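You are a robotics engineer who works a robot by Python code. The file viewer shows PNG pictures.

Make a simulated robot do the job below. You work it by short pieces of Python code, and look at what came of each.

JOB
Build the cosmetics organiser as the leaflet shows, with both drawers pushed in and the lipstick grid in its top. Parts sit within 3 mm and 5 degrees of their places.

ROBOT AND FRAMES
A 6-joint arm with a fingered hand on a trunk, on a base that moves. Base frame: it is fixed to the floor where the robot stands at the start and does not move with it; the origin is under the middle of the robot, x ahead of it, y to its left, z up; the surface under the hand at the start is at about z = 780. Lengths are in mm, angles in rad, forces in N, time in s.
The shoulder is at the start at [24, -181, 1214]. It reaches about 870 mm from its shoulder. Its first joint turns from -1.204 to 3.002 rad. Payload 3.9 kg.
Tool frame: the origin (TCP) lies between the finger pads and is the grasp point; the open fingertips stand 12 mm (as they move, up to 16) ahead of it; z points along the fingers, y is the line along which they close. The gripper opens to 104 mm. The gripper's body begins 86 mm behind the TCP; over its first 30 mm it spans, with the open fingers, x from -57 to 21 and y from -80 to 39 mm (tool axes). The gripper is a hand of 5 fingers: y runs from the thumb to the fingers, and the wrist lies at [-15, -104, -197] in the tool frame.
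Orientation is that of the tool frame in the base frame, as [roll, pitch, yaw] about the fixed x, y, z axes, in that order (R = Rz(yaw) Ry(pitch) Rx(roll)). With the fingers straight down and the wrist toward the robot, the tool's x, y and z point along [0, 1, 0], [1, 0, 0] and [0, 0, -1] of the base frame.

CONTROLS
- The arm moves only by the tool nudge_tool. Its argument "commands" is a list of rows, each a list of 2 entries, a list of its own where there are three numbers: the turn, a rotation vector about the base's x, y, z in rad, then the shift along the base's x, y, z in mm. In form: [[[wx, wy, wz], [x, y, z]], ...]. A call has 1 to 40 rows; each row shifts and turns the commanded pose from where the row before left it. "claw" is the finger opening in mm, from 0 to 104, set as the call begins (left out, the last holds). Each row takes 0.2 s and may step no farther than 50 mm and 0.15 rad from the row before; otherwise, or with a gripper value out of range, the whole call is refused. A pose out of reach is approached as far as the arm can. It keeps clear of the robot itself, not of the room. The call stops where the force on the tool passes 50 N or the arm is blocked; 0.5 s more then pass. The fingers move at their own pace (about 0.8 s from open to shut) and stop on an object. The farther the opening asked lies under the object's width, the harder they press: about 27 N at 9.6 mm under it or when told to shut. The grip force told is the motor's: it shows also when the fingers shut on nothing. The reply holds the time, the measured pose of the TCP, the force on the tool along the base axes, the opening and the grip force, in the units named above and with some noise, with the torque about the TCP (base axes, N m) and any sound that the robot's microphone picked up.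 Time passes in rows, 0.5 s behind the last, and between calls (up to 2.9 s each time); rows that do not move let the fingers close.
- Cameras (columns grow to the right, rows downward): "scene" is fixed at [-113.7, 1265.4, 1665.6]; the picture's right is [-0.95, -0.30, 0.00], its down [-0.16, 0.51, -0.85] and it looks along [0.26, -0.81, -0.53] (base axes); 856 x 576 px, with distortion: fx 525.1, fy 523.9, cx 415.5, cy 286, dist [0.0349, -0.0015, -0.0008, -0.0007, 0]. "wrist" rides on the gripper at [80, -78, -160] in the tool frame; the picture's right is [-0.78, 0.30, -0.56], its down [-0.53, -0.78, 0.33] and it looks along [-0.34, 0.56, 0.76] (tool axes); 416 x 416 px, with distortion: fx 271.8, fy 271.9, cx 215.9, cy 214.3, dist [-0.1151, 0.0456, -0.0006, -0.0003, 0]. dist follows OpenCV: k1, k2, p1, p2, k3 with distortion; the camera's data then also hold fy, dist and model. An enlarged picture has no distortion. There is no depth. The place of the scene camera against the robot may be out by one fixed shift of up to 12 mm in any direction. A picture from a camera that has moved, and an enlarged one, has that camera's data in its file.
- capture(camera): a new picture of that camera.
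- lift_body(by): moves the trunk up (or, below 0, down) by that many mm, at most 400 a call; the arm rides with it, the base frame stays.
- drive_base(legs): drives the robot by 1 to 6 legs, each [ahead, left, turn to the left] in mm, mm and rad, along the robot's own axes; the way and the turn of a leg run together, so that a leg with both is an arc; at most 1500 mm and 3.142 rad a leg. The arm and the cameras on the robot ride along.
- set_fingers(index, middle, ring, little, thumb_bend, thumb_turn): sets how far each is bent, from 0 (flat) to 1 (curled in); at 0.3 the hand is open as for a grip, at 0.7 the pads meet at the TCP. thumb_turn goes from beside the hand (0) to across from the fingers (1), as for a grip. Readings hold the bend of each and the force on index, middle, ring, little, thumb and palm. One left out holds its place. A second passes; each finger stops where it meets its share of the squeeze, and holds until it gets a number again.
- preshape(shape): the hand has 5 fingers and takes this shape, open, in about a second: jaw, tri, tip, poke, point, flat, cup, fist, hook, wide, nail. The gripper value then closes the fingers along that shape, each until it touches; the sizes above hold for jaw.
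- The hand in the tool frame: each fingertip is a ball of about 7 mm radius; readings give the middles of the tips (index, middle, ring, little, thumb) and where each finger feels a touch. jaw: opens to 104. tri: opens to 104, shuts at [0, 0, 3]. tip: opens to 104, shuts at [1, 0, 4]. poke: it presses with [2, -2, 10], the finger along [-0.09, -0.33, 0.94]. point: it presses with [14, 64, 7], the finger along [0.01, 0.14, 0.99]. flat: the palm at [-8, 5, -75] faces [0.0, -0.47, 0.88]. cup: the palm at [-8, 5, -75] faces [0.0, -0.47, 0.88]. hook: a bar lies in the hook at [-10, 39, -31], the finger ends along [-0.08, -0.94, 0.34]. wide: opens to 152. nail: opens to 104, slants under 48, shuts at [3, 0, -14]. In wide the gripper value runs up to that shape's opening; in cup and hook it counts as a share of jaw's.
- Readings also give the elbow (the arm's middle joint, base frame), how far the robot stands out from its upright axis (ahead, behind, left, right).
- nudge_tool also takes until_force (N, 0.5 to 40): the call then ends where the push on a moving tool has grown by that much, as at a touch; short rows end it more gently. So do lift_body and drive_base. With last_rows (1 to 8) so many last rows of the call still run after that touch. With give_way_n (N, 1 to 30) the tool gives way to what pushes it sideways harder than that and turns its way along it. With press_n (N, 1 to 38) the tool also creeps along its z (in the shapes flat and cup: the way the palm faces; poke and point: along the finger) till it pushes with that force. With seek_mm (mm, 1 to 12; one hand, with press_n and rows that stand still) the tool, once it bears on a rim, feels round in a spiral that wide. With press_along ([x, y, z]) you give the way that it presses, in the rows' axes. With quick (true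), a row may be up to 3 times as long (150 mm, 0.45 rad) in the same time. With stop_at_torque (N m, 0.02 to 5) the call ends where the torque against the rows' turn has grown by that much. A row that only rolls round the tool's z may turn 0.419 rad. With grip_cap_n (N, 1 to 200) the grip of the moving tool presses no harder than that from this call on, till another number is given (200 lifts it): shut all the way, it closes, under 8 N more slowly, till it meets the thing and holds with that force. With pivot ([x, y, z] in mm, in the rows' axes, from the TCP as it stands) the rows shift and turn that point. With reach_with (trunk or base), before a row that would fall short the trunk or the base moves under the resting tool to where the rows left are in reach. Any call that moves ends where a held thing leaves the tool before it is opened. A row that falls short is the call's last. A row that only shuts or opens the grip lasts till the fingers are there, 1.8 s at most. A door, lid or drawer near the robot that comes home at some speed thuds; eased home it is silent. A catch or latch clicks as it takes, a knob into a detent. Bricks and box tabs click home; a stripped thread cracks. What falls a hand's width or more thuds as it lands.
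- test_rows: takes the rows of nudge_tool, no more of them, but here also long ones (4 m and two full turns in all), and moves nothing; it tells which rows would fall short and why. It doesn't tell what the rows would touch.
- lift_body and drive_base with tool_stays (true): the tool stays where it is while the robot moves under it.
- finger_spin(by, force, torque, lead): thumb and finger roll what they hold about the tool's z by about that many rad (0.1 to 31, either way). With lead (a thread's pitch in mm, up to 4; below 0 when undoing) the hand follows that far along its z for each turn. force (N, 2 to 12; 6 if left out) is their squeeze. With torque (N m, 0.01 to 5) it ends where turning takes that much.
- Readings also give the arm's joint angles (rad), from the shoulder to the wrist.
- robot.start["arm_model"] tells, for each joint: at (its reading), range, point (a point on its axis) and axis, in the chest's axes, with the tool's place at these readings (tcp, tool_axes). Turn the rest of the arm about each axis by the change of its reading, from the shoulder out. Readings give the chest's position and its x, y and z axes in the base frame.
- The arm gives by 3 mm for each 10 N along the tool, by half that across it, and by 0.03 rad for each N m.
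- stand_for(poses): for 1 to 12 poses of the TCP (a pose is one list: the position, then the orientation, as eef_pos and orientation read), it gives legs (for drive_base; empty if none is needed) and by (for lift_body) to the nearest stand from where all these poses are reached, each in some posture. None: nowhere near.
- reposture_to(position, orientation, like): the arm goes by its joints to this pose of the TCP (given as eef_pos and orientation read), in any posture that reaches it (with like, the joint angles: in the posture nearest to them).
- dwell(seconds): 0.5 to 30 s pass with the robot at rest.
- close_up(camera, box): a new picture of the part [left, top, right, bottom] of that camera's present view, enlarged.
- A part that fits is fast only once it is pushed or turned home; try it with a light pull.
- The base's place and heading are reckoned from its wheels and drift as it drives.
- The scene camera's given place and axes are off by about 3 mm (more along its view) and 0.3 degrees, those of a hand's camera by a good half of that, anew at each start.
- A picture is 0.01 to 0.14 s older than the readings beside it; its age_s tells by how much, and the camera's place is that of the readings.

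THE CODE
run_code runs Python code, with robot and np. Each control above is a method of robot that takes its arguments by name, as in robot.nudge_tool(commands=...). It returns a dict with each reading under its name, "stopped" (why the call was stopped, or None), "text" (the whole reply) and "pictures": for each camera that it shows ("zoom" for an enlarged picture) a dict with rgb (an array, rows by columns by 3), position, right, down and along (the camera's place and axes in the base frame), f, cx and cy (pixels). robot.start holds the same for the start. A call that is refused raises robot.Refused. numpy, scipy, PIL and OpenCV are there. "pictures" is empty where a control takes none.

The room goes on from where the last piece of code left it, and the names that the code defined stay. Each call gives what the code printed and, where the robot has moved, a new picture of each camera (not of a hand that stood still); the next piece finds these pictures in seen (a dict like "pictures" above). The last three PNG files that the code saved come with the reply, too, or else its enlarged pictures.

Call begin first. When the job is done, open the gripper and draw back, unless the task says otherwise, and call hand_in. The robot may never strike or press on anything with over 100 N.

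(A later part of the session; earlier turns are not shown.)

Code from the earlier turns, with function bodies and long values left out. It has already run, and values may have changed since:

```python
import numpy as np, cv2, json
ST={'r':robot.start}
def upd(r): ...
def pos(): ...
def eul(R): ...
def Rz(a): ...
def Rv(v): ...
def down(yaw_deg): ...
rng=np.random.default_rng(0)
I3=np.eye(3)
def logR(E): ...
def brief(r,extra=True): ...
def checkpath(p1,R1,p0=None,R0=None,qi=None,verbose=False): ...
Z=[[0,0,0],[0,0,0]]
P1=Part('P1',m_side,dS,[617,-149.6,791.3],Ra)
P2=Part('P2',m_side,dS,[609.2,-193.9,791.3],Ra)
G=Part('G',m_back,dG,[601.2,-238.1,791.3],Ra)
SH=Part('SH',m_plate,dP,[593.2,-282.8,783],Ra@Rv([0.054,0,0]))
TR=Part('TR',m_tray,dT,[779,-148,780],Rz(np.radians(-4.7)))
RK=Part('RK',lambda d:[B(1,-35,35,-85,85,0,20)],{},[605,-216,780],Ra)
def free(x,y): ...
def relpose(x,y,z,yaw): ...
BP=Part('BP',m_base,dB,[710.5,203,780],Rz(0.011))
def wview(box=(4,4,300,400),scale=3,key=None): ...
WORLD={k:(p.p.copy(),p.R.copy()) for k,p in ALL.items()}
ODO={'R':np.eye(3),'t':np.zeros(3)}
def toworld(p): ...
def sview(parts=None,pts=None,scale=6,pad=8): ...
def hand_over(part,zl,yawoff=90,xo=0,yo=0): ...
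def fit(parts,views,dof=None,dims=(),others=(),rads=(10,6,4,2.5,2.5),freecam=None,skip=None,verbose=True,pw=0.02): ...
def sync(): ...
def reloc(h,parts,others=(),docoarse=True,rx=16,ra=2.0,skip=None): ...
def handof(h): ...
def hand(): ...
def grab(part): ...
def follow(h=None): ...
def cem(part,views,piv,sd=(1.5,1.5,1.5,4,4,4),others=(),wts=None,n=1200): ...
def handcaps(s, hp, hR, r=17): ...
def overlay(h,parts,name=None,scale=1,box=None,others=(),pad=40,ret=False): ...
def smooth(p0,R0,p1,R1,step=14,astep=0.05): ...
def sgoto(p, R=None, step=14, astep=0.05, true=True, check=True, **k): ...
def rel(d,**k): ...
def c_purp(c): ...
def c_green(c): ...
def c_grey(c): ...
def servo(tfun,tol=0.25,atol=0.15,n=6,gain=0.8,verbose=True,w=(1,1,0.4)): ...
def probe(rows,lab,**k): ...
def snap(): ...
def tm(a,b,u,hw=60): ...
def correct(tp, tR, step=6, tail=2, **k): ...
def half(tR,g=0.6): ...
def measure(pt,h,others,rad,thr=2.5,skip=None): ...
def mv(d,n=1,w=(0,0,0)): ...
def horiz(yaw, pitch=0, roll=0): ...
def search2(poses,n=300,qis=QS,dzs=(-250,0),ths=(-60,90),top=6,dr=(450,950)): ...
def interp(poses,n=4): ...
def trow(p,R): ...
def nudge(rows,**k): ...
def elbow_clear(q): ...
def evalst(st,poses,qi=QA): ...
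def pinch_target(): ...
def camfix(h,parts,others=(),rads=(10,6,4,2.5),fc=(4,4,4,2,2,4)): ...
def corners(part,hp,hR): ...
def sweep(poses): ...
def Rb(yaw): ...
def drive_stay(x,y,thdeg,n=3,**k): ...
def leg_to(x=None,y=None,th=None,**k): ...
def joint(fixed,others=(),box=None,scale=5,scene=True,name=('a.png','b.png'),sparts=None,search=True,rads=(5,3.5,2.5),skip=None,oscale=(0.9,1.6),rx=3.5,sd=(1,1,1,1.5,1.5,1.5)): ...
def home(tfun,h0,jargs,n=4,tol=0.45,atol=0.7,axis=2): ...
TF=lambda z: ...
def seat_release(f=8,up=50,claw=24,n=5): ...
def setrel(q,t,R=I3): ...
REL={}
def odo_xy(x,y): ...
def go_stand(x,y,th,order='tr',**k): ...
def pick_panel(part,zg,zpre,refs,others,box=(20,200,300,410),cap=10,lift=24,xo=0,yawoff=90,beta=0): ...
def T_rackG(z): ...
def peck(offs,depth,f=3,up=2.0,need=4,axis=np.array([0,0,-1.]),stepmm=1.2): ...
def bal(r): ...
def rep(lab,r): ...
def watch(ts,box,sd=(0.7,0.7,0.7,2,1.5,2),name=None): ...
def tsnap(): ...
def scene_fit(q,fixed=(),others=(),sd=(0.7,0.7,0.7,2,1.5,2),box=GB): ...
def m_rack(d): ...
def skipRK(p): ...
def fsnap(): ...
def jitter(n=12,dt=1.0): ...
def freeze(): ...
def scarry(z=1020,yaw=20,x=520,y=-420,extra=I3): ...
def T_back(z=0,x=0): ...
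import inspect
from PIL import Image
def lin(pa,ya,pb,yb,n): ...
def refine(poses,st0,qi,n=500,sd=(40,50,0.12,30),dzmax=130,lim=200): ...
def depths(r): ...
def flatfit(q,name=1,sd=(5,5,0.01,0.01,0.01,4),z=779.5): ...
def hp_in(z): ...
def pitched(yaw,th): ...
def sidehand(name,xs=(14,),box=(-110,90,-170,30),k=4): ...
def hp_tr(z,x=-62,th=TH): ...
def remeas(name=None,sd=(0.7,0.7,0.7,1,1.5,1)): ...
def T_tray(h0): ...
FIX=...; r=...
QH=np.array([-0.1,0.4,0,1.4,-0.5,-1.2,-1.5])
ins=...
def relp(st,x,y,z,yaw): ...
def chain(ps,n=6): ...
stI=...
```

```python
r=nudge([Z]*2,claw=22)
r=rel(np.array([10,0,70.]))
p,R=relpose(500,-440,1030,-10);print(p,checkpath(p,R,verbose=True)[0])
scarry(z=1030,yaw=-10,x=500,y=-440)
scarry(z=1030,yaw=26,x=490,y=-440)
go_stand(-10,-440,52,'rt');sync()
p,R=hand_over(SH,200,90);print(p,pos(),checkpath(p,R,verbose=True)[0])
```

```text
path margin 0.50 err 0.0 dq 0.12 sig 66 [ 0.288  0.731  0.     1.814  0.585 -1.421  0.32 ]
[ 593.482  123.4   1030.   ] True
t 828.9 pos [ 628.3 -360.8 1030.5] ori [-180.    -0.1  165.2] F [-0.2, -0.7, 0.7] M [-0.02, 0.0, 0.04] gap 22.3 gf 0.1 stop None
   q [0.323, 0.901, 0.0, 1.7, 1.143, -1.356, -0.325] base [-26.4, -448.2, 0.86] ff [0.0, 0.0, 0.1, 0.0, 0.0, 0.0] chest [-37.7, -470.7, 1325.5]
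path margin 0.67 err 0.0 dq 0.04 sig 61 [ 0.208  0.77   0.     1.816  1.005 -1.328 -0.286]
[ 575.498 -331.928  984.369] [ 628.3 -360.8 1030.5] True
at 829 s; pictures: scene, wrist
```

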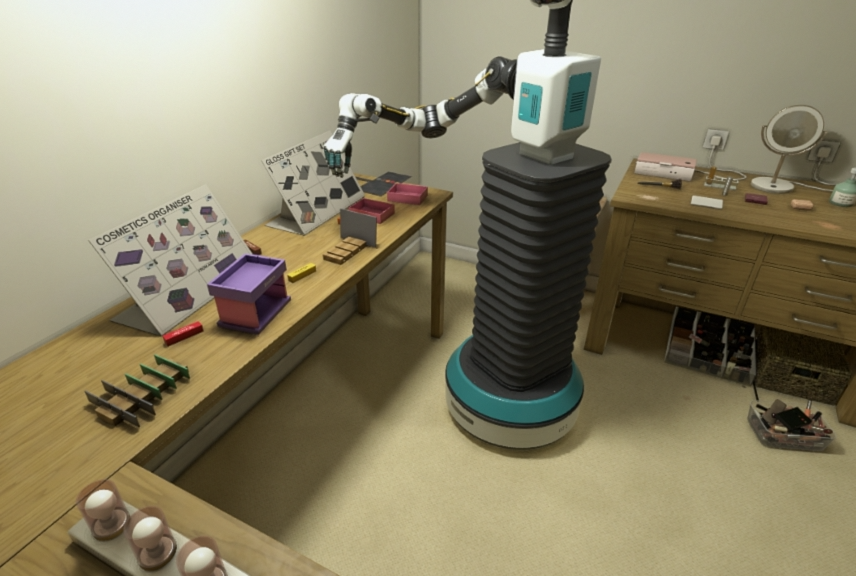

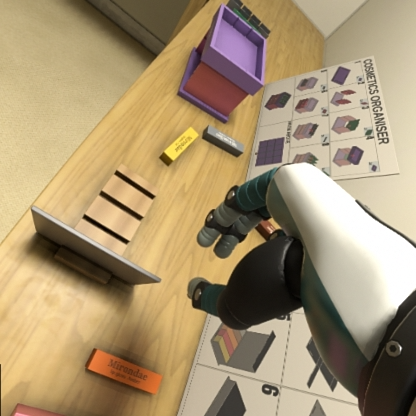

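```python
h1=wview((4,4,300,400),3)
reloc(h1,[RK,SH,BP,TR,P1]);overlay(h1,[RK,SH,BP,TR,P1],'c.png',0.9)
p,R=hand_over(SH,150,90);sgoto(p,R,step=12);upd(robot.dwell(seconds=0.5))
h2=wview((4,150,330,412),4);reloc(h2,[RK,SH],rx=4,ra=1);overlay(h2,[RK,SH],'a.png',1)
s=sview([SH,RK],pad=8);overlay(s,[SH,RK],'b.png',1.5)
```

```text
coarse 2.87 1.53 0.0 [0. 1. 0.]
fit n 1474 med 0.30 inl 0.84
   cam 0 [ 1.74 -0.4   0.29 -1.14  1.52  0.86]
reloc: moved [-1.   1.7  0.3] RK [ 592.7 -253.3  780. ] [  0.08  -0.07 -13.2 ]
coarse 2.71 1.68 -1.0 [-1.  2.  0.]
fit n 420 med 0.45 inl 0.69
   cam 0 [ 2.1   0.07  0.37 -3.65  2.49 20.05]
reloc: moved [0.6 0.3 0.4] RK [ 593.3 -253.1  780.4] [  0.24  -0.08 -15.35]
at 832 s; pictures: scene, wrist, c.png, a.png, b.png
```

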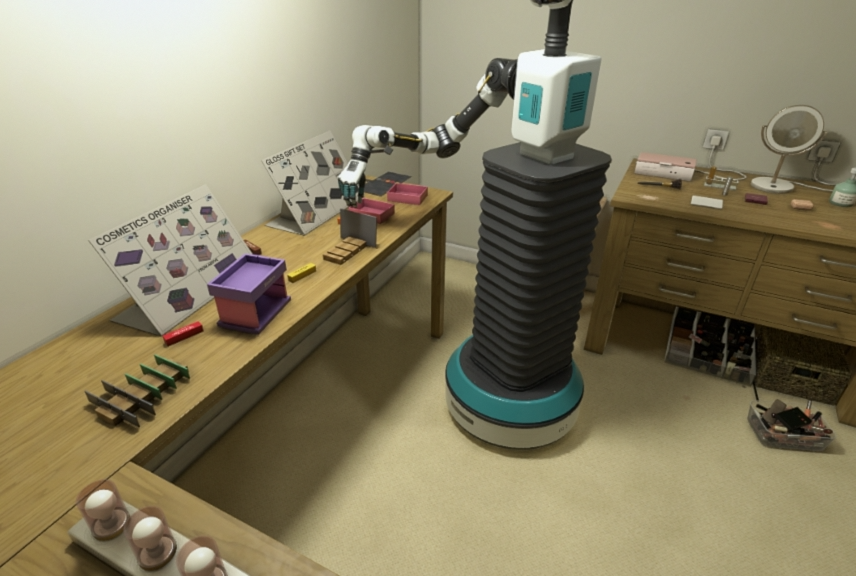

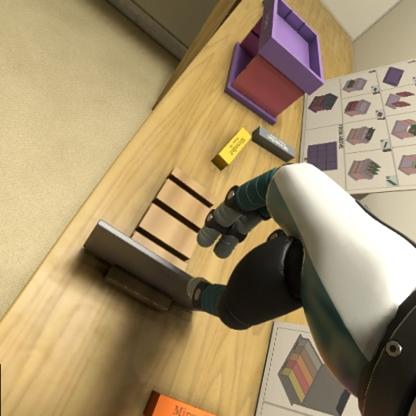

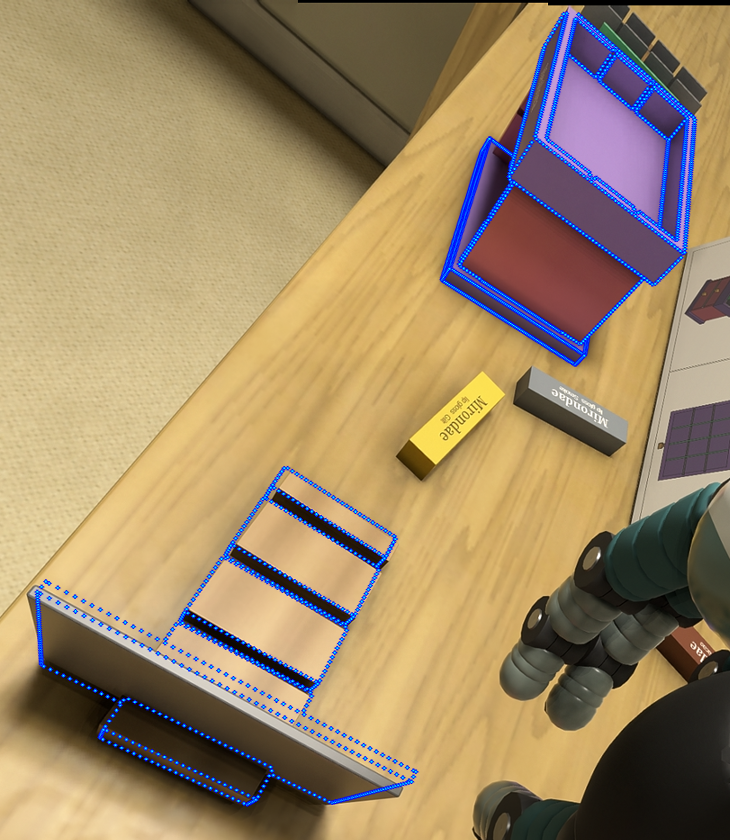

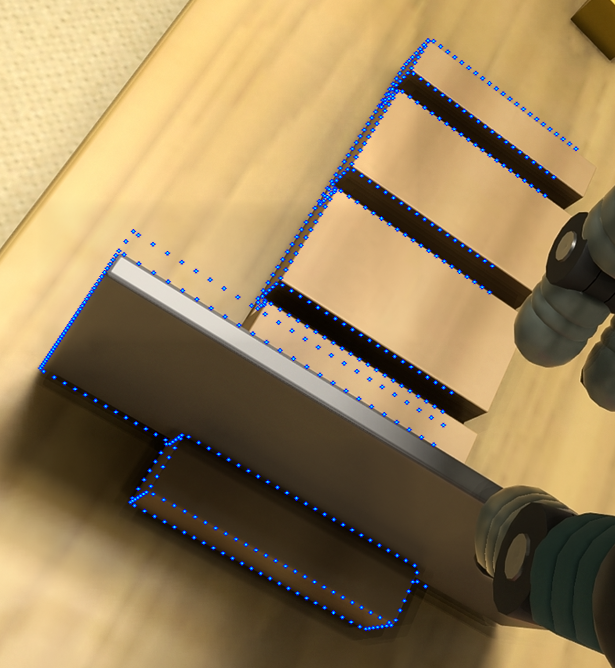

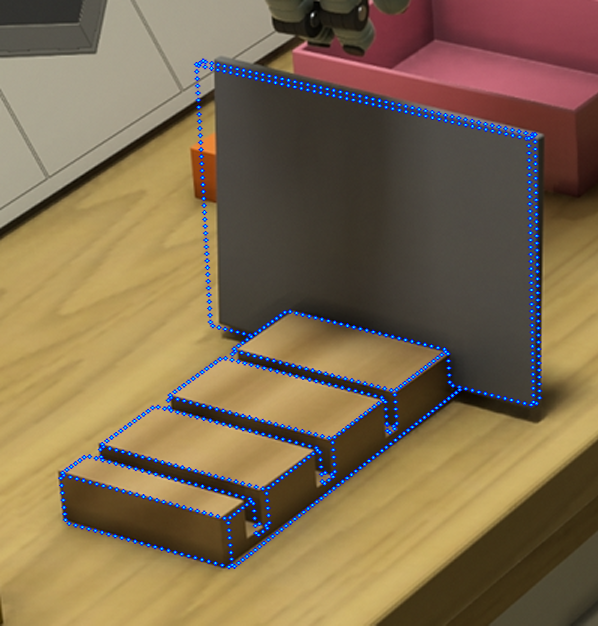

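```python
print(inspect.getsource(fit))
reloc(h1,[RK,BP,TR,P1],others=[SH],rx=14,ra=3)
s=sview([SH,RK],pad=8)
SH.p=SH.p+SH.R@[-2,0,-2]
Image.fromarray(s['rgb']).save('b.png')
print(SH.p,np.degrees(eul(SH.R)))
```

```text
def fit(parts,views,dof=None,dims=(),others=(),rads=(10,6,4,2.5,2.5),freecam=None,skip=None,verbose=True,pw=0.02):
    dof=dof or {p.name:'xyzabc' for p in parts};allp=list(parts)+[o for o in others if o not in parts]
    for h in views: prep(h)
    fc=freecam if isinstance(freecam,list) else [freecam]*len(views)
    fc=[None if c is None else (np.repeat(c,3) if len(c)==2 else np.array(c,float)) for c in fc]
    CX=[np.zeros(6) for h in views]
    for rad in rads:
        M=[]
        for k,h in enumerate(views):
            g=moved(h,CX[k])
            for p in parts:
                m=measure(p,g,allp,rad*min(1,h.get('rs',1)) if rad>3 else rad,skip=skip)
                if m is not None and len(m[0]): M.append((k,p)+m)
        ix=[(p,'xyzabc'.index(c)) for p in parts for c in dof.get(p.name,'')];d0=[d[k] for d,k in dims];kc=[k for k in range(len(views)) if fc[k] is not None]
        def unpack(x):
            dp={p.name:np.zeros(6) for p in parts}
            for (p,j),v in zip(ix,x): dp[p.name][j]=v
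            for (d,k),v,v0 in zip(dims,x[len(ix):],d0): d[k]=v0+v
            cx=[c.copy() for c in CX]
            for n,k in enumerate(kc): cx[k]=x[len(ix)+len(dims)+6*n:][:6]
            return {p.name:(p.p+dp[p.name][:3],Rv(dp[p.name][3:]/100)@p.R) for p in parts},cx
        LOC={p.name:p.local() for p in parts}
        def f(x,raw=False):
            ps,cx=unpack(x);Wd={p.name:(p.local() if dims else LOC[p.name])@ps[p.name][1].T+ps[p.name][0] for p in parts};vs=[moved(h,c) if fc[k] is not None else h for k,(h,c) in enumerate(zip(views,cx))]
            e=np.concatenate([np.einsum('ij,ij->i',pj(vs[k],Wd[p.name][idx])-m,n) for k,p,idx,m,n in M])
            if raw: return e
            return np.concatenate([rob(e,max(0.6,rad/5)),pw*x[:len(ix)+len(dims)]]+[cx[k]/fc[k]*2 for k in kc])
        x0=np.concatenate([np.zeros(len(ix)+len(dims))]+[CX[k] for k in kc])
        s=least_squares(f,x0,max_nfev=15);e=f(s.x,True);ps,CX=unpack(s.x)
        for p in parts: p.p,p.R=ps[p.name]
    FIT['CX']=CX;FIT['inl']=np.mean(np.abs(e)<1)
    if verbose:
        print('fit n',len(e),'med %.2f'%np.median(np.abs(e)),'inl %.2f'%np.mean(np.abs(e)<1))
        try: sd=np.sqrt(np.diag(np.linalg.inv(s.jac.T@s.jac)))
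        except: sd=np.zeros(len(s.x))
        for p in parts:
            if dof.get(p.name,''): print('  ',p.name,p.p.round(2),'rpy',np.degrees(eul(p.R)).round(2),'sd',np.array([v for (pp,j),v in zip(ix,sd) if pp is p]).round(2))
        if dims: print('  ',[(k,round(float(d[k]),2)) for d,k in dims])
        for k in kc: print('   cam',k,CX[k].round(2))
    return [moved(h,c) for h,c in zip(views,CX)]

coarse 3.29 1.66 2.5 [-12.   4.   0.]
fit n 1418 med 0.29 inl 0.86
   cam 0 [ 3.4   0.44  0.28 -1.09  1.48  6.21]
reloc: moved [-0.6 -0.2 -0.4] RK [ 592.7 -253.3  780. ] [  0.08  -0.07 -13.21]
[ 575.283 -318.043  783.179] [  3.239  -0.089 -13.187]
at 832 s; pictures: b.png
```

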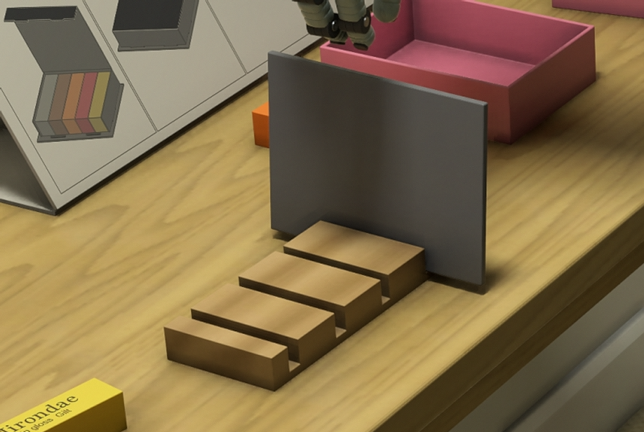

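```python
sync();s=sview([SH,RK],pad=10);hp,hR=handof(h2);handcaps(s,hp,hR)
g2=fit([RK],[h2],dof={'-':''},others=[SH],freecam=(2,2,1.5,2,2,4),rads=(8,5,3,2.5))[0]
gs=fit([RK],[s],dof={'-':''},others=[SH],freecam=(4,0.3),rads=(8,5,3,2.5))[0]
SH.R=SH.R@Rv([np.radians(2),0,0])
cem(SH,[h1,g2,gs],SH.p,sd=(2,1,1.5,1.5,0.5,1),others=[RK],n=2000)
vs=fit([SH,RK],[h1,g2,gs],dof={'SH':'xyzabc'},dims=[(SH.d,'L'),(SH.d,'H'),(SH.d,'t')],freecam=[(0.5,0.5),(1,1),(1,0.2)],rads=(6,4,2.5,2.5))
print(RK.R.T@(SH.p-RK.p),np.degrees(eul(RK.R.T@SH.R)))
overlay(vs[0],[SH],'c.png',1.5,others=[RK]);overlay(vs[1],[SH],'a.png',1.3,others=[RK]);overlay(vs[2],[SH],'b.png',2,others=[RK])
```

```text
fit n 278 med 1.11 inl 0.47
   cam 0 [-0.33 -1.18  0.18 -0.58 -0.15  4.38]
fit n 416 med 0.77 inl 0.64
   cam 0 [-0.98  0.15  0.26 -0.01  0.04  0.03]
cem 9.1 [-2.5  1.2  0.3  1.2 -0.1 -2.2]
fit n 1500 med 0.59 inl 0.67
   SH [ 575.03 -317.88  785.42] rpy [  6.06  -0.03 -15.29] sd [0.09 0.13 0.19 0.12 0.08 0.06]
   [('L', 153.33), ('H', 112.49), ('t', 4.09)]
   cam 0 [-0.38 -0.09 -0.06  0.03  0.1   0.13]
   cam 1 [-0.09  0.05  0.12 -0.21 -0.14  0.07]
   cam 2 [ 0.59  0.14  0.18 -0.01 -0.    0.07]
[ -2.408 -66.909   5.527] [ 5.98   0.034 -2.086]
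at 832 s; pictures: c.png, a.png, b.png
```

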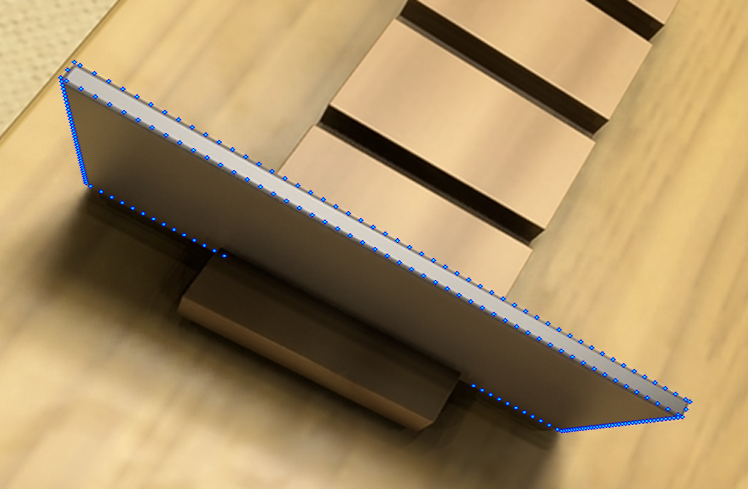

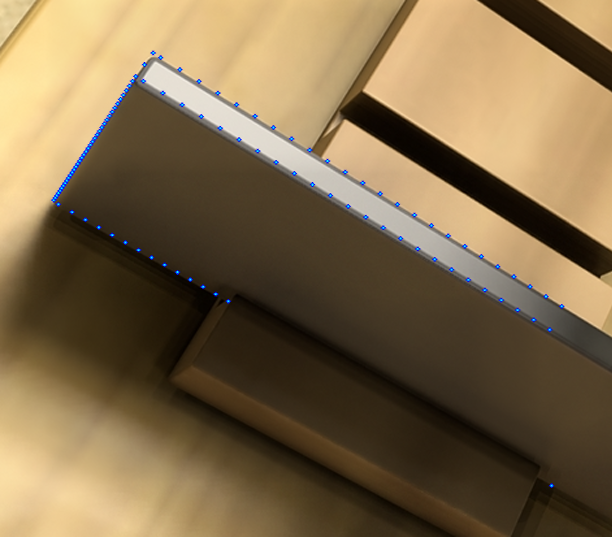

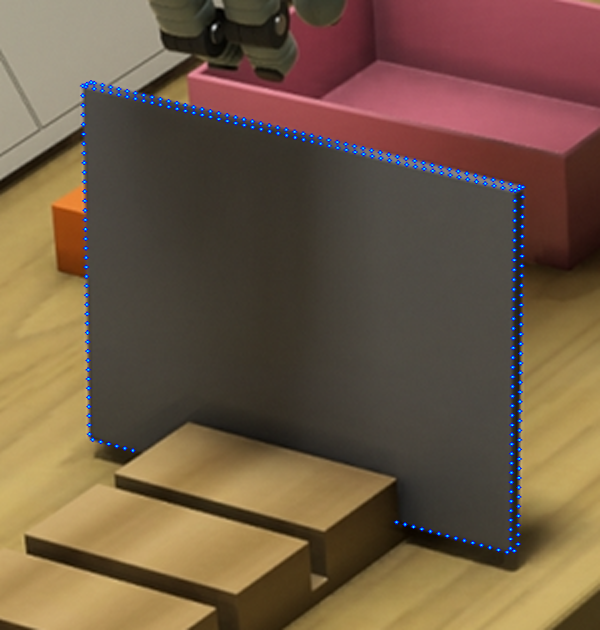

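```python
old=WORLD['RK']
RK.R=Rz(np.radians(-2))@RK.R
vs=fit([RK],[h1,g2,gs],dof={'RK':'xyc'},others=[SH],freecam=[(0.3,0.3),(1,1),(1,0.2)],rads=(6,4,2.5,2.5))
toworld(RK);toworld(SH);print(old[0],np.degrees(eul(old[1])),'->',WORLD['RK'][0],np.degrees(eul(WORLD['RK'][1])))
overlay(vs[0],[RK],'c.png',1.5,others=[SH])
# hand parallel to the leaning shelf
def hp_sh(z): return SH.p+SH.R@[0,0,z],SH.R@down(90)
p,R=hp_sh(135);sgoto(p,R,step=8);upd(robot.dwell(seconds=0.5))
h=wview((4,150,330,412),4);reloc(h,[RK,SH],rx=3,ra=0.6);overlay(h,[RK,SH],'a.png',1)
print(ST['r']['fingertips'])
```

```text
fit n 1178 med 0.46 inl 0.79
   RK [ 592.87 -253.48  779.99] rpy [  0.08  -0.07 -15.1 ] sd [0.16 0.16 0.05]
   cam 0 [-0.09 -0.03 -0.06 -0.03  0.04  0.03]
   cam 1 [ 0.16  0.25 -0.17  0.09 -0.23 -0.22]
   cam 2 [ 0.82  0.12  0.28 -0.01 -0.03  0.05]
[ 605.202 -216.865  780.   ] [  0.     0.   -10.23] -> [ 605.417 -217.048  780.   ] [ -0.002  -0.003 -12.125]
coarse 3.22 1.88 -0.09999999999999998 [2. 1. 0.]
fit n 405 med 0.39 inl 0.74
   cam 0 [ 0.38  0.08 -0.39  1.02  0.79  0.22]
reloc: moved [1.9 0.5 0.4] RK [ 594.8 -252.9  780.3] [ -0.05  -0.06 -15.21]
[[7.8, 18.0, 3.4], [-8.7, 17.6, 3.6], [-25.5, -7.0, -54.6], [-36.2, -8.2, -61.3], [-0.6, -18.9, 2.3]]
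at 834 s; pictures: scene, wrist, c.png, a.png
```

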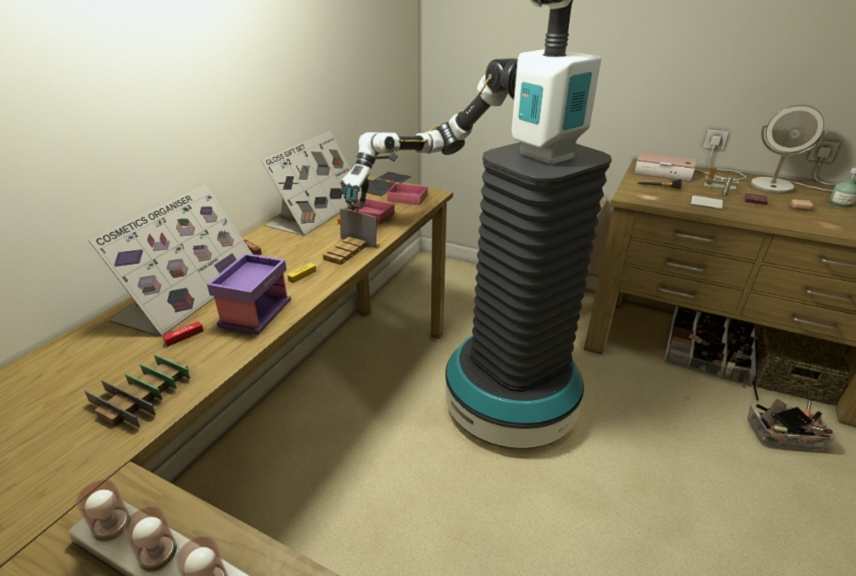

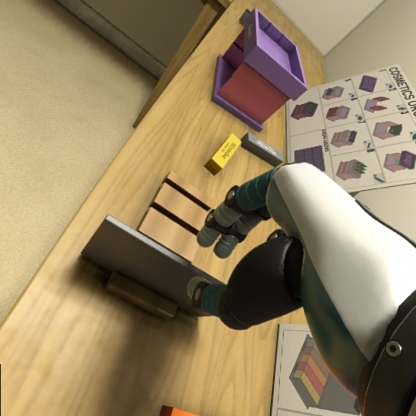

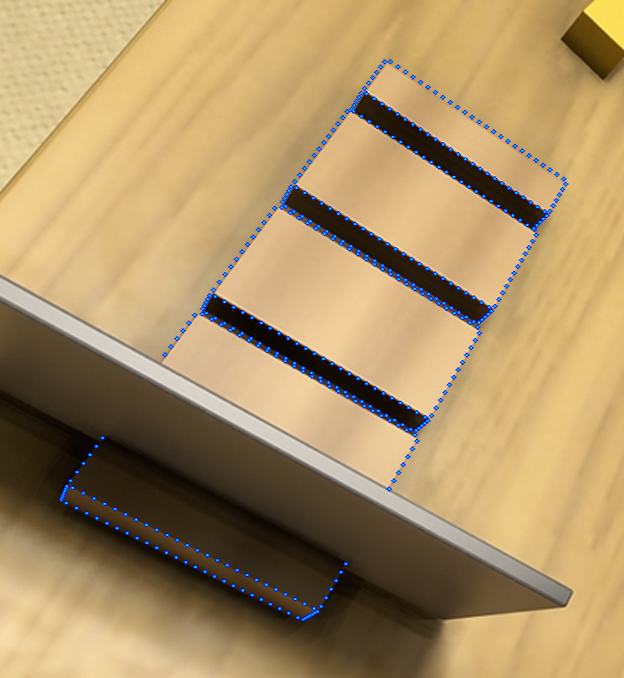

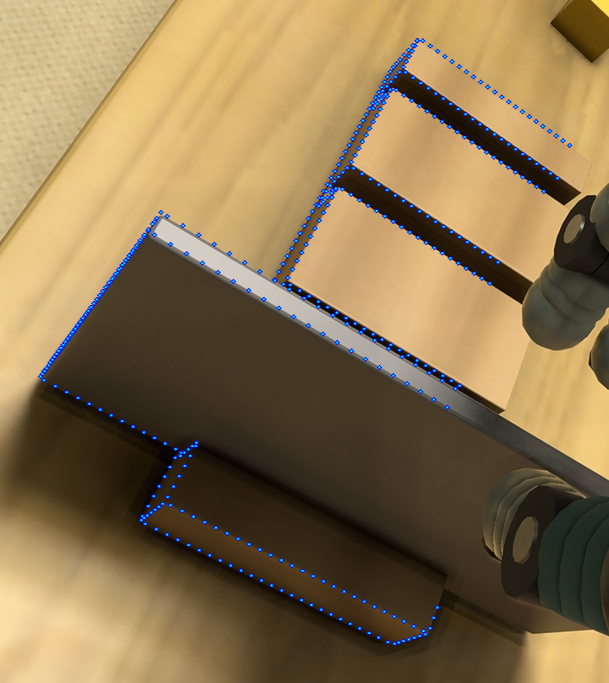

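```python
hp,hR=handof(h);p,R=hp_sh(82.5)
r=nudge(smooth(hp,hR,p,R,5)+[Z],until_force=3);brief(r,False)
if not r['stopped']:
    r=nudge([Z]*5,claw=0,grip_cap_n=8);rep('shut',r);r=freeze();print(r.get('touch'),r['force'])
    grab(SH);up=SH.R[:,2]
    r=nudge(smooth(np.zeros(3),I3,up*26,I3,4)+[Z]*3,until_force=5);brief(r,False);rep('lift',r);print(r.get('mean force'))
    SB=(4,150,330,412);TB=SB
    remeas(1,sd=(1,1,1,2,1.5,2))
```

```text
t 837.0 pos [ 572.9 -326.4  867.2] ori [173.9  -0.2 164.5] F [-0.4, -0.4, 0.5] M [0.03, -0.04, -0.02] gap 22.3 gf 0.1 stop None
shut ff [2.3, 5.9, 0.0, 0.0, 7.9] y [6.7, 5.8, -7.6, -8.2, -9.0] z [2.6, 5.2] 3.2 bal -34.6 gap 0.4 [0.7, 0.7, 1.0, 1.0, 0.7, 1.0]
frozen ff [2.8, 5.0, 0.0, 0.0, 7.7] y [7.3, 7.8, -9.2, -6.3, -9.0] z [4.4, 4.9] 3.2 bal -18.1 gap 2.6 [0.7, 0.69, 1.0, 1.0, 0.7, 1.0]
[[7.8, 2.3, 3.8], [-8.1, 2.1, 4.7], None, None, [-0.4, -3.2, 3.3]] [0.5, -0.2, 0.2]
t 842.7 pos [ 573.2 -329.   894.4] ori [173.9  -0.2 164.5] F [0.3, -1.2, -1.2] M [-0.01, 0.0, 0.0] gap 2.7 gf 7.6 stop None
lift ff [3.3, 4.1, 0.1, 0.0, 7.5] y [7.3, 7.8, -9.2, -6.3, -9.0] z [4.4, 4.9] 3.2 bal -10.3 gap 2.7 [0.7, 0.69, 1.0, 1.0, 0.7, 1.0]
[0.09, 0.04, -0.99]
cem 4.96 [-0.2  0.4 -1.2 -4.2  2.  -2.4]
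inl 0.97 in hand [ 0.91 -7.16 83.06] change [ 2.1  -7.16  0.06] [4.75 0.6  2.12]
      [ 572.  -326.4  809.6] [  1.28   0.7  -17.5 ]
at 843 s; pictures: scene, wrist, a.png, b.png
```

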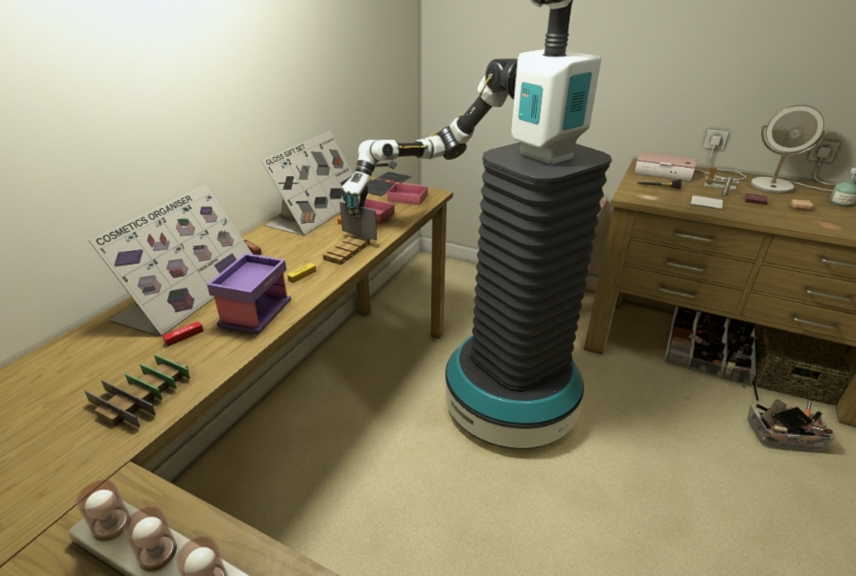

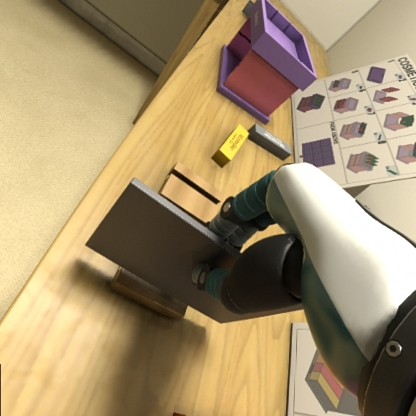

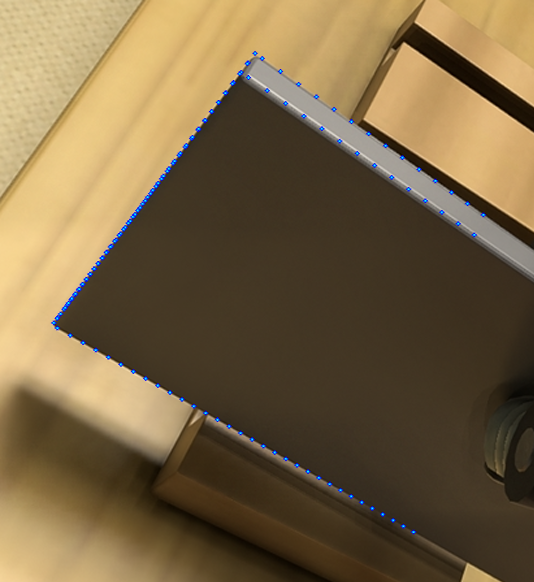

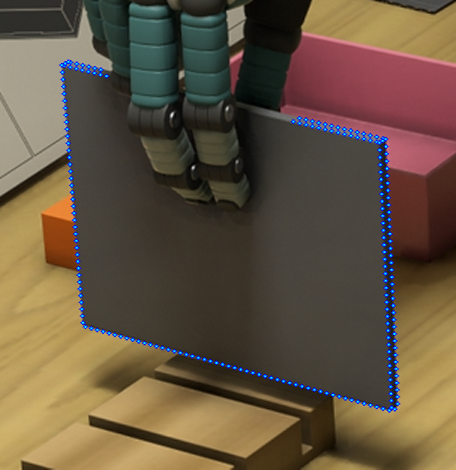

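```python
ins=[(np.array([545,206,880.]),horiz(0,-2)),(np.array([558,206,838.]),horiz(0,-2)),(np.array([610,206,838.]),horiz(0,-2)),(np.array([645,206,838.]),horiz(0,0))]
qc=np.array([0.32,0.9,0,1.7,1.14,-1.35,-0.33])
best=[]
for i in range(260):
    st=np.array([rng.uniform(-110,30),rng.uniform(-120,110),np.radians(rng.uniform(68,95)),0])
    if not free(st[0],st[1]): continue
    c=relp(st,rng.uniform(440,560),rng.uniform(-560,-440),1040,rng.uniform(0,30))
    w=np.array([rng.uniform(560,680),rng.uniform(0,420),rng.uniform(960,1030)])
    yw=rng.uniform(-30,50)
    ps=interp([c,(w,horiz(yw,0)),(np.array([545,206,960.]),horiz(0,0))])+ins
    mm,Q,sm=evalst(st,ps,qc)
    if mm>0: best.append((min(mm,sm/120),mm,sm,st,c,w,yw))
best.sort(key=lambda a:-a[0])
for b in best[:6]: print('m %.2f s %.0f'%b[1:3],b[3][:2].round(),round(np.degrees(b[3][2])),'carry',b[4][0].round(),round(np.degrees(eul(b[4][1])[2])-90),'wp',b[5].round(),round(b[6]))
```

```text
m 0.48 s 65 [-80. -20.] 82 carry [ 521.  436. 1040.] 84 wp [609. 346. 964.] 32
m 0.45 s 61 [-56. -54.] 77 carry [ 578.  342. 1040.] -269 wp [638. 358. 968.] 21
m 0.45 s 58 [-60. -74.] 85 carry [ 537.  388. 1040.] 85 wp [ 566.  300. 1003.] 41
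m 0.45 s 53 [-32.  16.] 72 carry [ 635.  317. 1040.] -264 wp [653. 246. 976.] 28
m 0.43 s 58 [-84. -61.] 92 carry [ 447.  476. 1040.] -258 wp [595. 401. 970.] 29
m 0.43 s 53 [ -86. -100.] 90 carry [ 464.  437. 1040.] -258 wp [655. 265. 974.] 11
at 843 s; pictures: none, as the robot has not moved
```

```python
r=rel(np.array([0,0,70.]),step=9)
scarry(z=1040,yaw=2,x=535,y=-530);rep('carry',ST['r'])
r=go_stand(-80,-20,82,'tr',until_force=10);sync();rep('drove',ST['r'])
h=wview((4,4,330,412),3);follow(h)
overlay(h,[SH,BP,TR,P1,P2],'a.png',0.8)
```

```text
carry ff [3.5, 4.0, 0.1, 0.1, 7.5] y [7.3, 7.8, -9.2, -6.3, -9.0] z [4.4, 4.9] 3.2 bal -11.8 gap 2.6 [0.7, 0.69, 1.0, 1.0, 0.7, 1.0]
t 862.4 pos [ 535.5  404.  1041.4] ori [-179.8    0.5  171.7] F [-0.5, 0.4, -0.9] M [-0.03, -0.03, 0.01] gap 2.6 gf 7.3 stop None
   q [0.538, 0.81, 0.0, 1.401, 0.843, -1.347, -0.166] base [-79.1, -23.6, 1.386] ff [3.5, 4.0, 0.1, 0.1, 7.4, 0.1] chest [-79.0, -52.6, 1326.7]
drove ff [3.5, 4.0, 0.1, 0.1, 7.4] y [7.3, 7.8, -9.2, -6.3, -7.7] z [4.4, 4.9] 2.5 bal -12.5 gap 2.6 [0.7, 0.69, 1.0, 1.0, 0.7, 1.0]
at 862 s; pictures: scene, wrist, a.png
```

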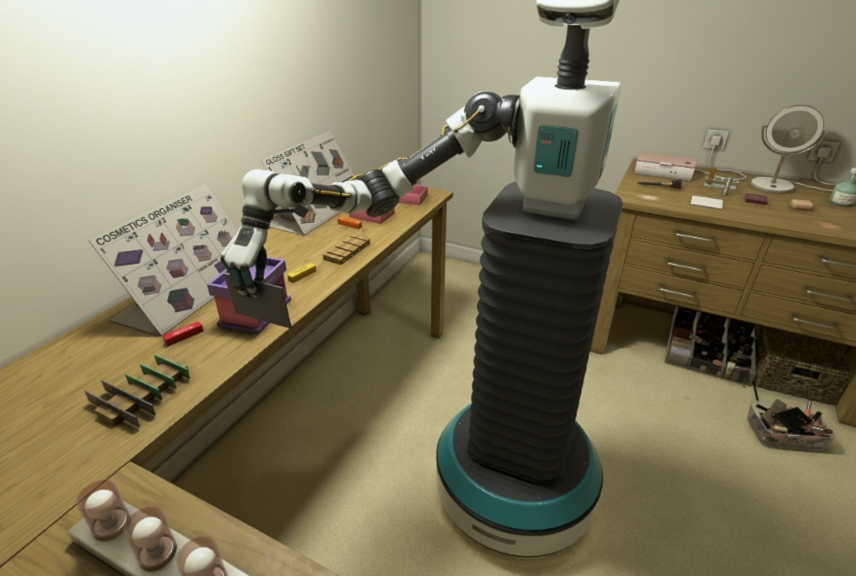

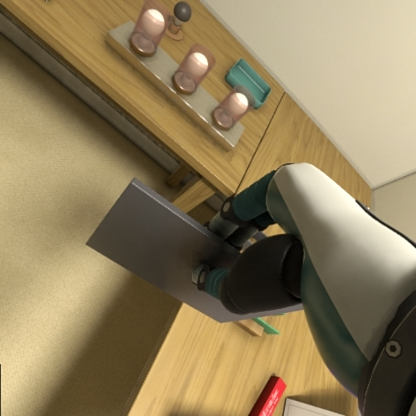

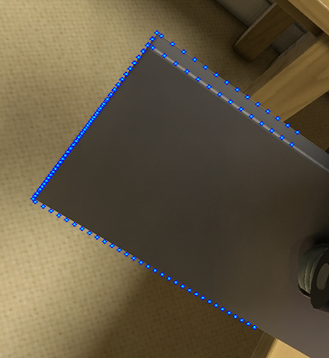

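```python
def W2O(p,R): return ODO['R']@np.array(p,float)+ODO['t'],ODO['R']@R
hp,hR=hand()
w0=(hp+[60,-10,-30],hR);w1=W2O([625,360,985],horiz(30,0));w2=W2O([545,206,960],horiz(0,0))
sweep([(hp,hR),w0,w1,w2])
q=None;pp,RR=hp,hR
for p,R in (w0,w1,w2):
    ok,q,mm=checkpath(p,R,pp,RR,q,verbose=True);pp,RR=p,R
print(BP.p)
```

```text
tcp [ 537.  403. 1040.] hand zmin 1029 part min [460. 381. 956.] max [ 612.  421. 1069.]
tcp [ 597.  393. 1010.] hand zmin 999 part min [520. 371. 926.] max [ 672.  411. 1039.]
tcp [ 603.  385. 1007.] hand zmin 992 part min [521. 363. 911.] max [ 694.  395. 1049.]
tcp [ 609.  376. 1004.] hand zmin 986 part min [527. 331. 904.] max [ 712.  406. 1055.]
tcp [ 615.  367. 1000.] hand zmin 981 part min [539. 306. 904.] max [ 724.  414. 1056.]
tcp [621. 358. 997.] hand zmin 977 part min [557. 287. 911.] max [ 728.  418. 1050.]
tcp [627. 349. 994.] hand zmin 973 part min [578. 276. 925.] max [ 725.  417. 1041.]
tcp [633. 340. 991.] hand zmin 960 part min [603. 266. 944.] max [ 716.  417. 1026.]
tcp [639. 331. 988.] hand zmin 950 part min [593. 252. 965.] max [ 738.  424. 1008.]
tcp [645. 322. 985.] hand zmin 943 part min [585. 241. 978.] max [754. 428. 996.]
tcp [601. 248. 972.] hand zmin 930 part min [557. 167. 965.] max [698. 339. 984.]
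tcp [557. 173. 960.] hand zmin 918 part min [523.  91. 953.] max [645. 251. 972.]
path margin 0.69 err 0.0 dq 0.10 sig 51 [ 0.682  0.799  0.     1.037  0.873 -1.248 -0.437]
path margin 0.61 err 0.3 dq 0.07 sig 51 [ 0.115  0.677  0.     1.407 -0.106 -0.981 -2.073]
path margin 0.49 err 0.0 dq 0.08 sig 80 [-0.174  0.59   0.     1.738 -0.347 -1.52  -1.563]
[720.816 163.533 780.012]
at 862 s; pictures: none, as the robot has not moved
```

```python
r=sgoto(*w0,step=10);r=sgoto(*w1,step=10,astep=0.04);rep('level',r)
r=sgoto(*w2,step=10,astep=0.04);upd(robot.dwell(seconds=0.5))
TB=(4,150,330,412)
remeas(1,sd=(1,1,1,1,3,1))
```

```text
level ff [4.0, 4.6, 0.1, 0.0, 7.4] y [7.3, 7.8, -9.2, -6.3, -7.7] z [4.4, 4.9] 2.5 bal -10.0 gap 2.7 [0.7, 0.69, 1.0, 1.0, 0.7, 1.0]
cem 4.26 [ 1.5  0.5 -1.6 -0.1  6.3 -1.2]
inl 0.85 in hand [ 2.16  3.31 86.93] change [ 1.26 10.47  3.87] [-5.86  0.84  0.65]
      [641.4 165.8 957.7] [-89.    -2.42  85.62]
at 884 s; pictures: scene, wrist, a.png, b.png
```

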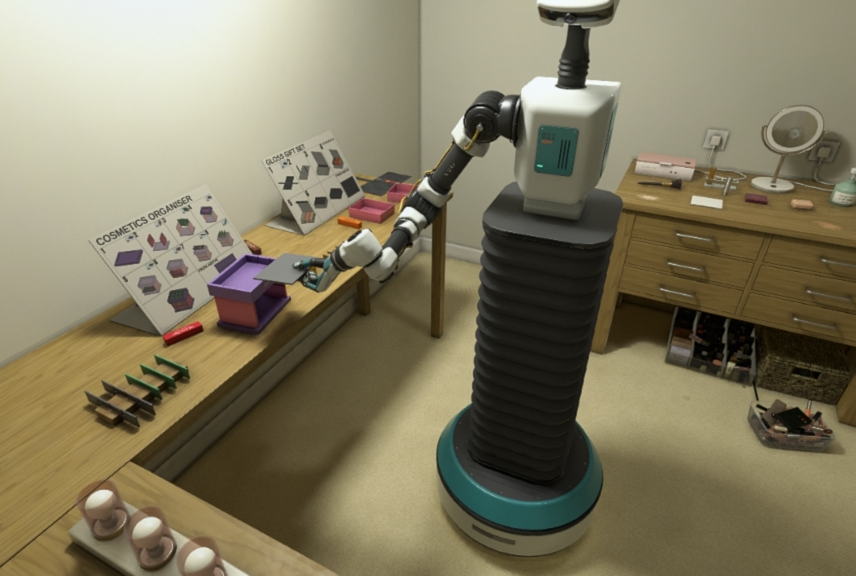

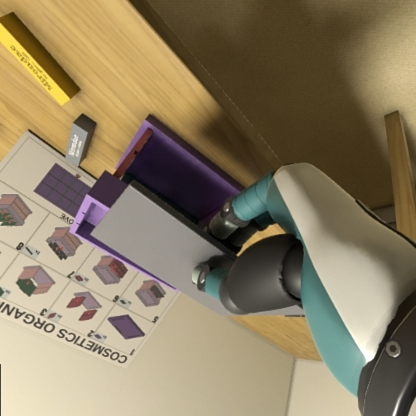

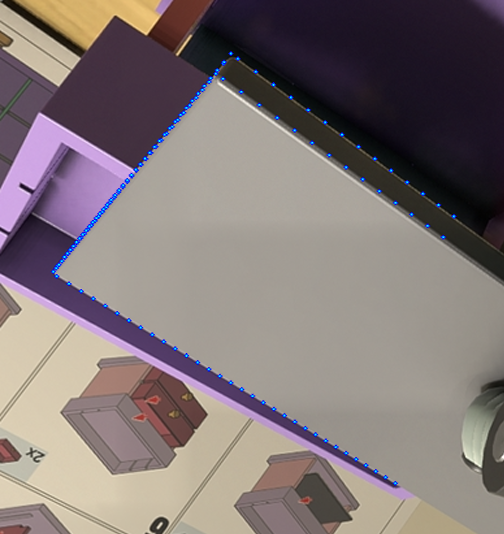

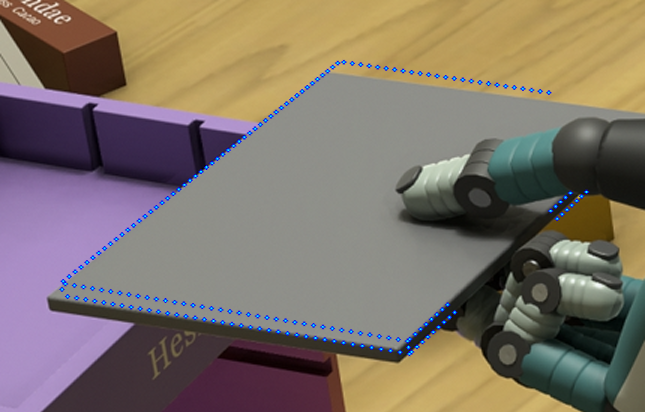

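```python
p,R=W2O([520,206,960],horiz(0,0));sgoto(p,R,step=10)
p,R=W2O([515,206,870],horiz(0,0));sgoto(p,R,step=10);upd(robot.dwell(seconds=0.5))
h=wview((4,100,330,412),3);follow(h)
reloc(h,FIX,others=[SH]);overlay(h,FIX,'c.png',1.2,others=[SH])
remeas(1,sd=(1.5,1.5,1.5,1.5,2,1.5))
```

```text
coarse 3.2 1.8 -0.5 [ -4. -12.  -0.]
fit n 658 med 0.39 inl 0.68
   cam 0 [-2.32 -0.7  -0.78 -3.11 -2.4   2.52]
reloc: moved [ -1.8 -11.7   0.1] BP [719.  151.8 780.1] [ 0.17  0.15 -3.76]
cem 6.23 [-3.5  0.5  2.8  0.5  1.4 -0.2]
inl 0.94 in hand [ 2.31  2.17 82.74] change [ 0.15 -1.14 -4.19] [-1.16  0.04  0.13]
      [610.7 168.  867.9] [-87.81  -2.56  85.43]
at 888 s; pictures: scene, wrist, c.png, a.png, b.png
```

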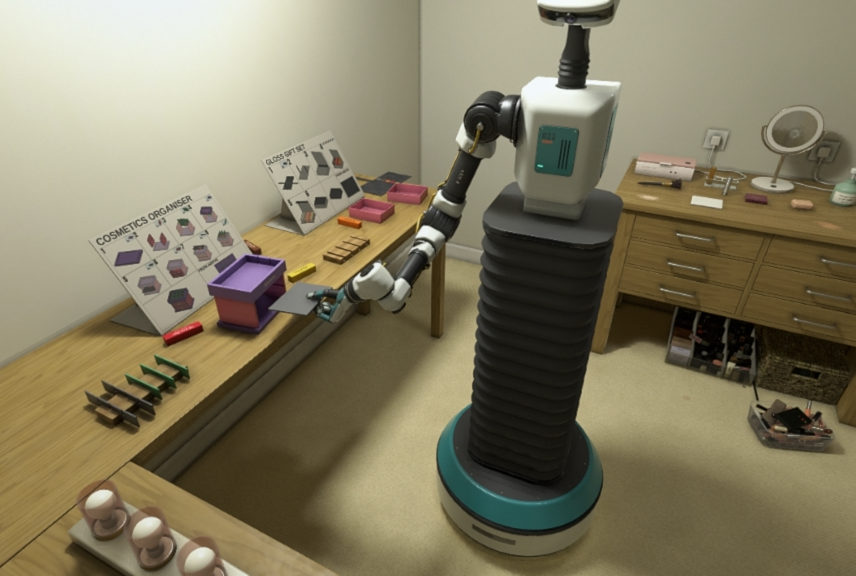

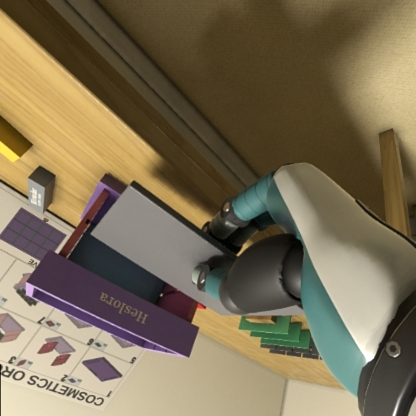

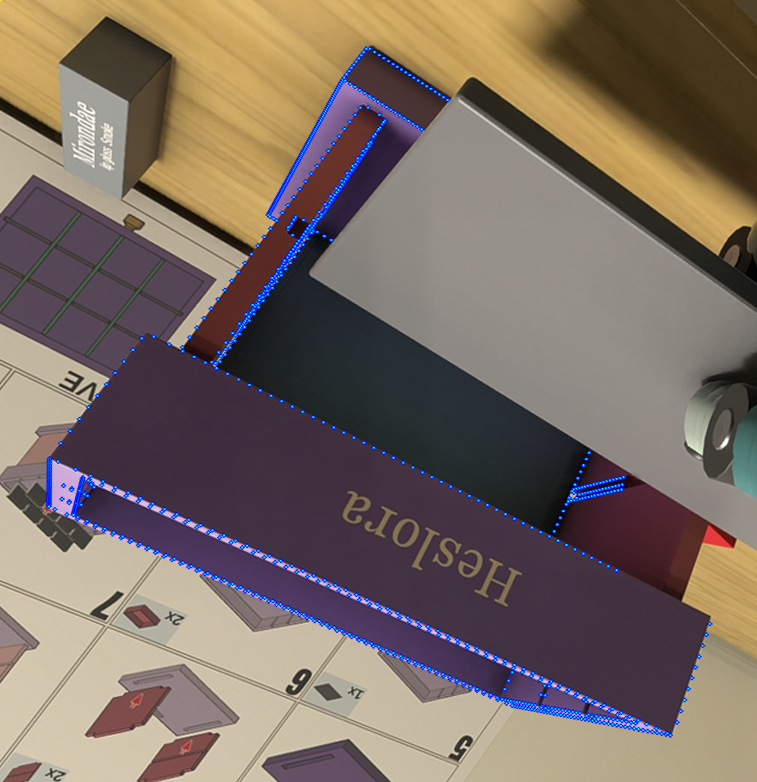

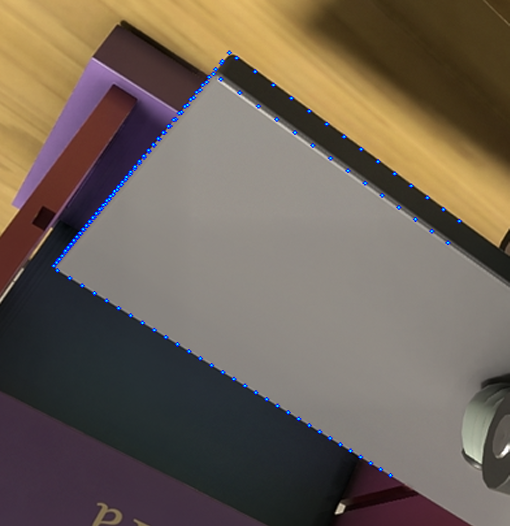

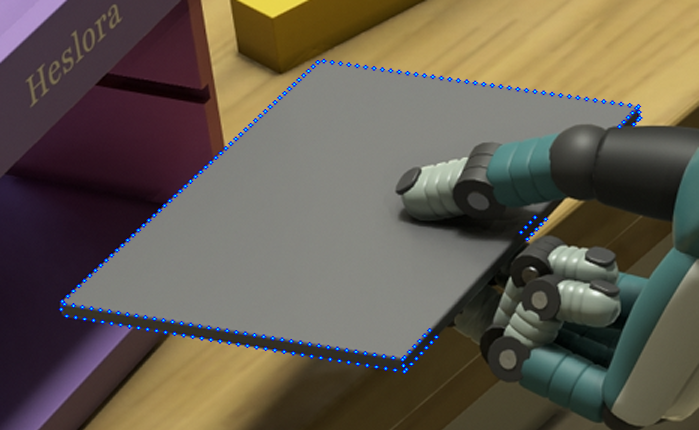

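```python
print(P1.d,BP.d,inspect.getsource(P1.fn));print(REL['P1'][0],REL['P2'][0],REL['G'][0],G.d)
RS=Rz(np.pi/2)@Rv([-np.pi/2,0,0])
ZG=58.6
def T_sh(x,dz=0,dy=0): return BP.p+BP.R@[x,dy,ZG+dz],BP.R@RS
def relsh(lab=''):
    d=BP.R.T@(SH.p-BP.p);a=np.degrees(logR(BP.R.T@SH.R@RS.T))
    c=[BP.R.T@(SH.p+SH.R@[s*SH.d['L']/2,0,0]-BP.p) for s in(1,-1)]
    print(lab,'lead',d.round(2),'angles',a.round(2),'left',c[0].round(2),'right',c[1].round(2));return d,a
correct(*T_sh(-72),step=8,tail=3)
JS=dict(fixed=FIX,box=(4,130,330,412),scale=4,sd=(0.7,0.7,0.7,0.7,0.7,0.7),oscale=(1.0,1.4),sparts=[SH,TR,BP])
joint(**JS);relsh()
```

```text
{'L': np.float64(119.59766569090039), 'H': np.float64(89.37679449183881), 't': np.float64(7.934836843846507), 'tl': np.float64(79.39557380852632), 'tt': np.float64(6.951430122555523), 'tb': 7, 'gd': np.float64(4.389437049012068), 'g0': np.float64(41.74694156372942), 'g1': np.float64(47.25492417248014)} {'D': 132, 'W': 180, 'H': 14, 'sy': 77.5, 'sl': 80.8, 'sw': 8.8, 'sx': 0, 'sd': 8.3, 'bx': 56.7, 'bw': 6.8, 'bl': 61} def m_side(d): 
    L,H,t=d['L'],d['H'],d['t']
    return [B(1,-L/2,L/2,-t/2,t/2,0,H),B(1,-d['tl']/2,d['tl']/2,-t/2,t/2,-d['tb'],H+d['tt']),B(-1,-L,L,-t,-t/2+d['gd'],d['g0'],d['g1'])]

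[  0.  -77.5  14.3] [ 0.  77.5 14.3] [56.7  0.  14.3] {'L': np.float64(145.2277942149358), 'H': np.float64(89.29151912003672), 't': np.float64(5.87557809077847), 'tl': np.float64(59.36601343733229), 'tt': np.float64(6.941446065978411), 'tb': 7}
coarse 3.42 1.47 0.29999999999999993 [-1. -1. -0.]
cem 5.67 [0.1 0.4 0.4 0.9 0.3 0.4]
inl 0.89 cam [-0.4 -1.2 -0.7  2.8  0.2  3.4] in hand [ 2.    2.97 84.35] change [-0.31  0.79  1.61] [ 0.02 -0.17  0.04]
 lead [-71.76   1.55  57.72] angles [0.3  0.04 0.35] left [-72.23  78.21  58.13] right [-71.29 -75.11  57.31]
at 891 s; pictures: scene, wrist, a.png, b.png
```

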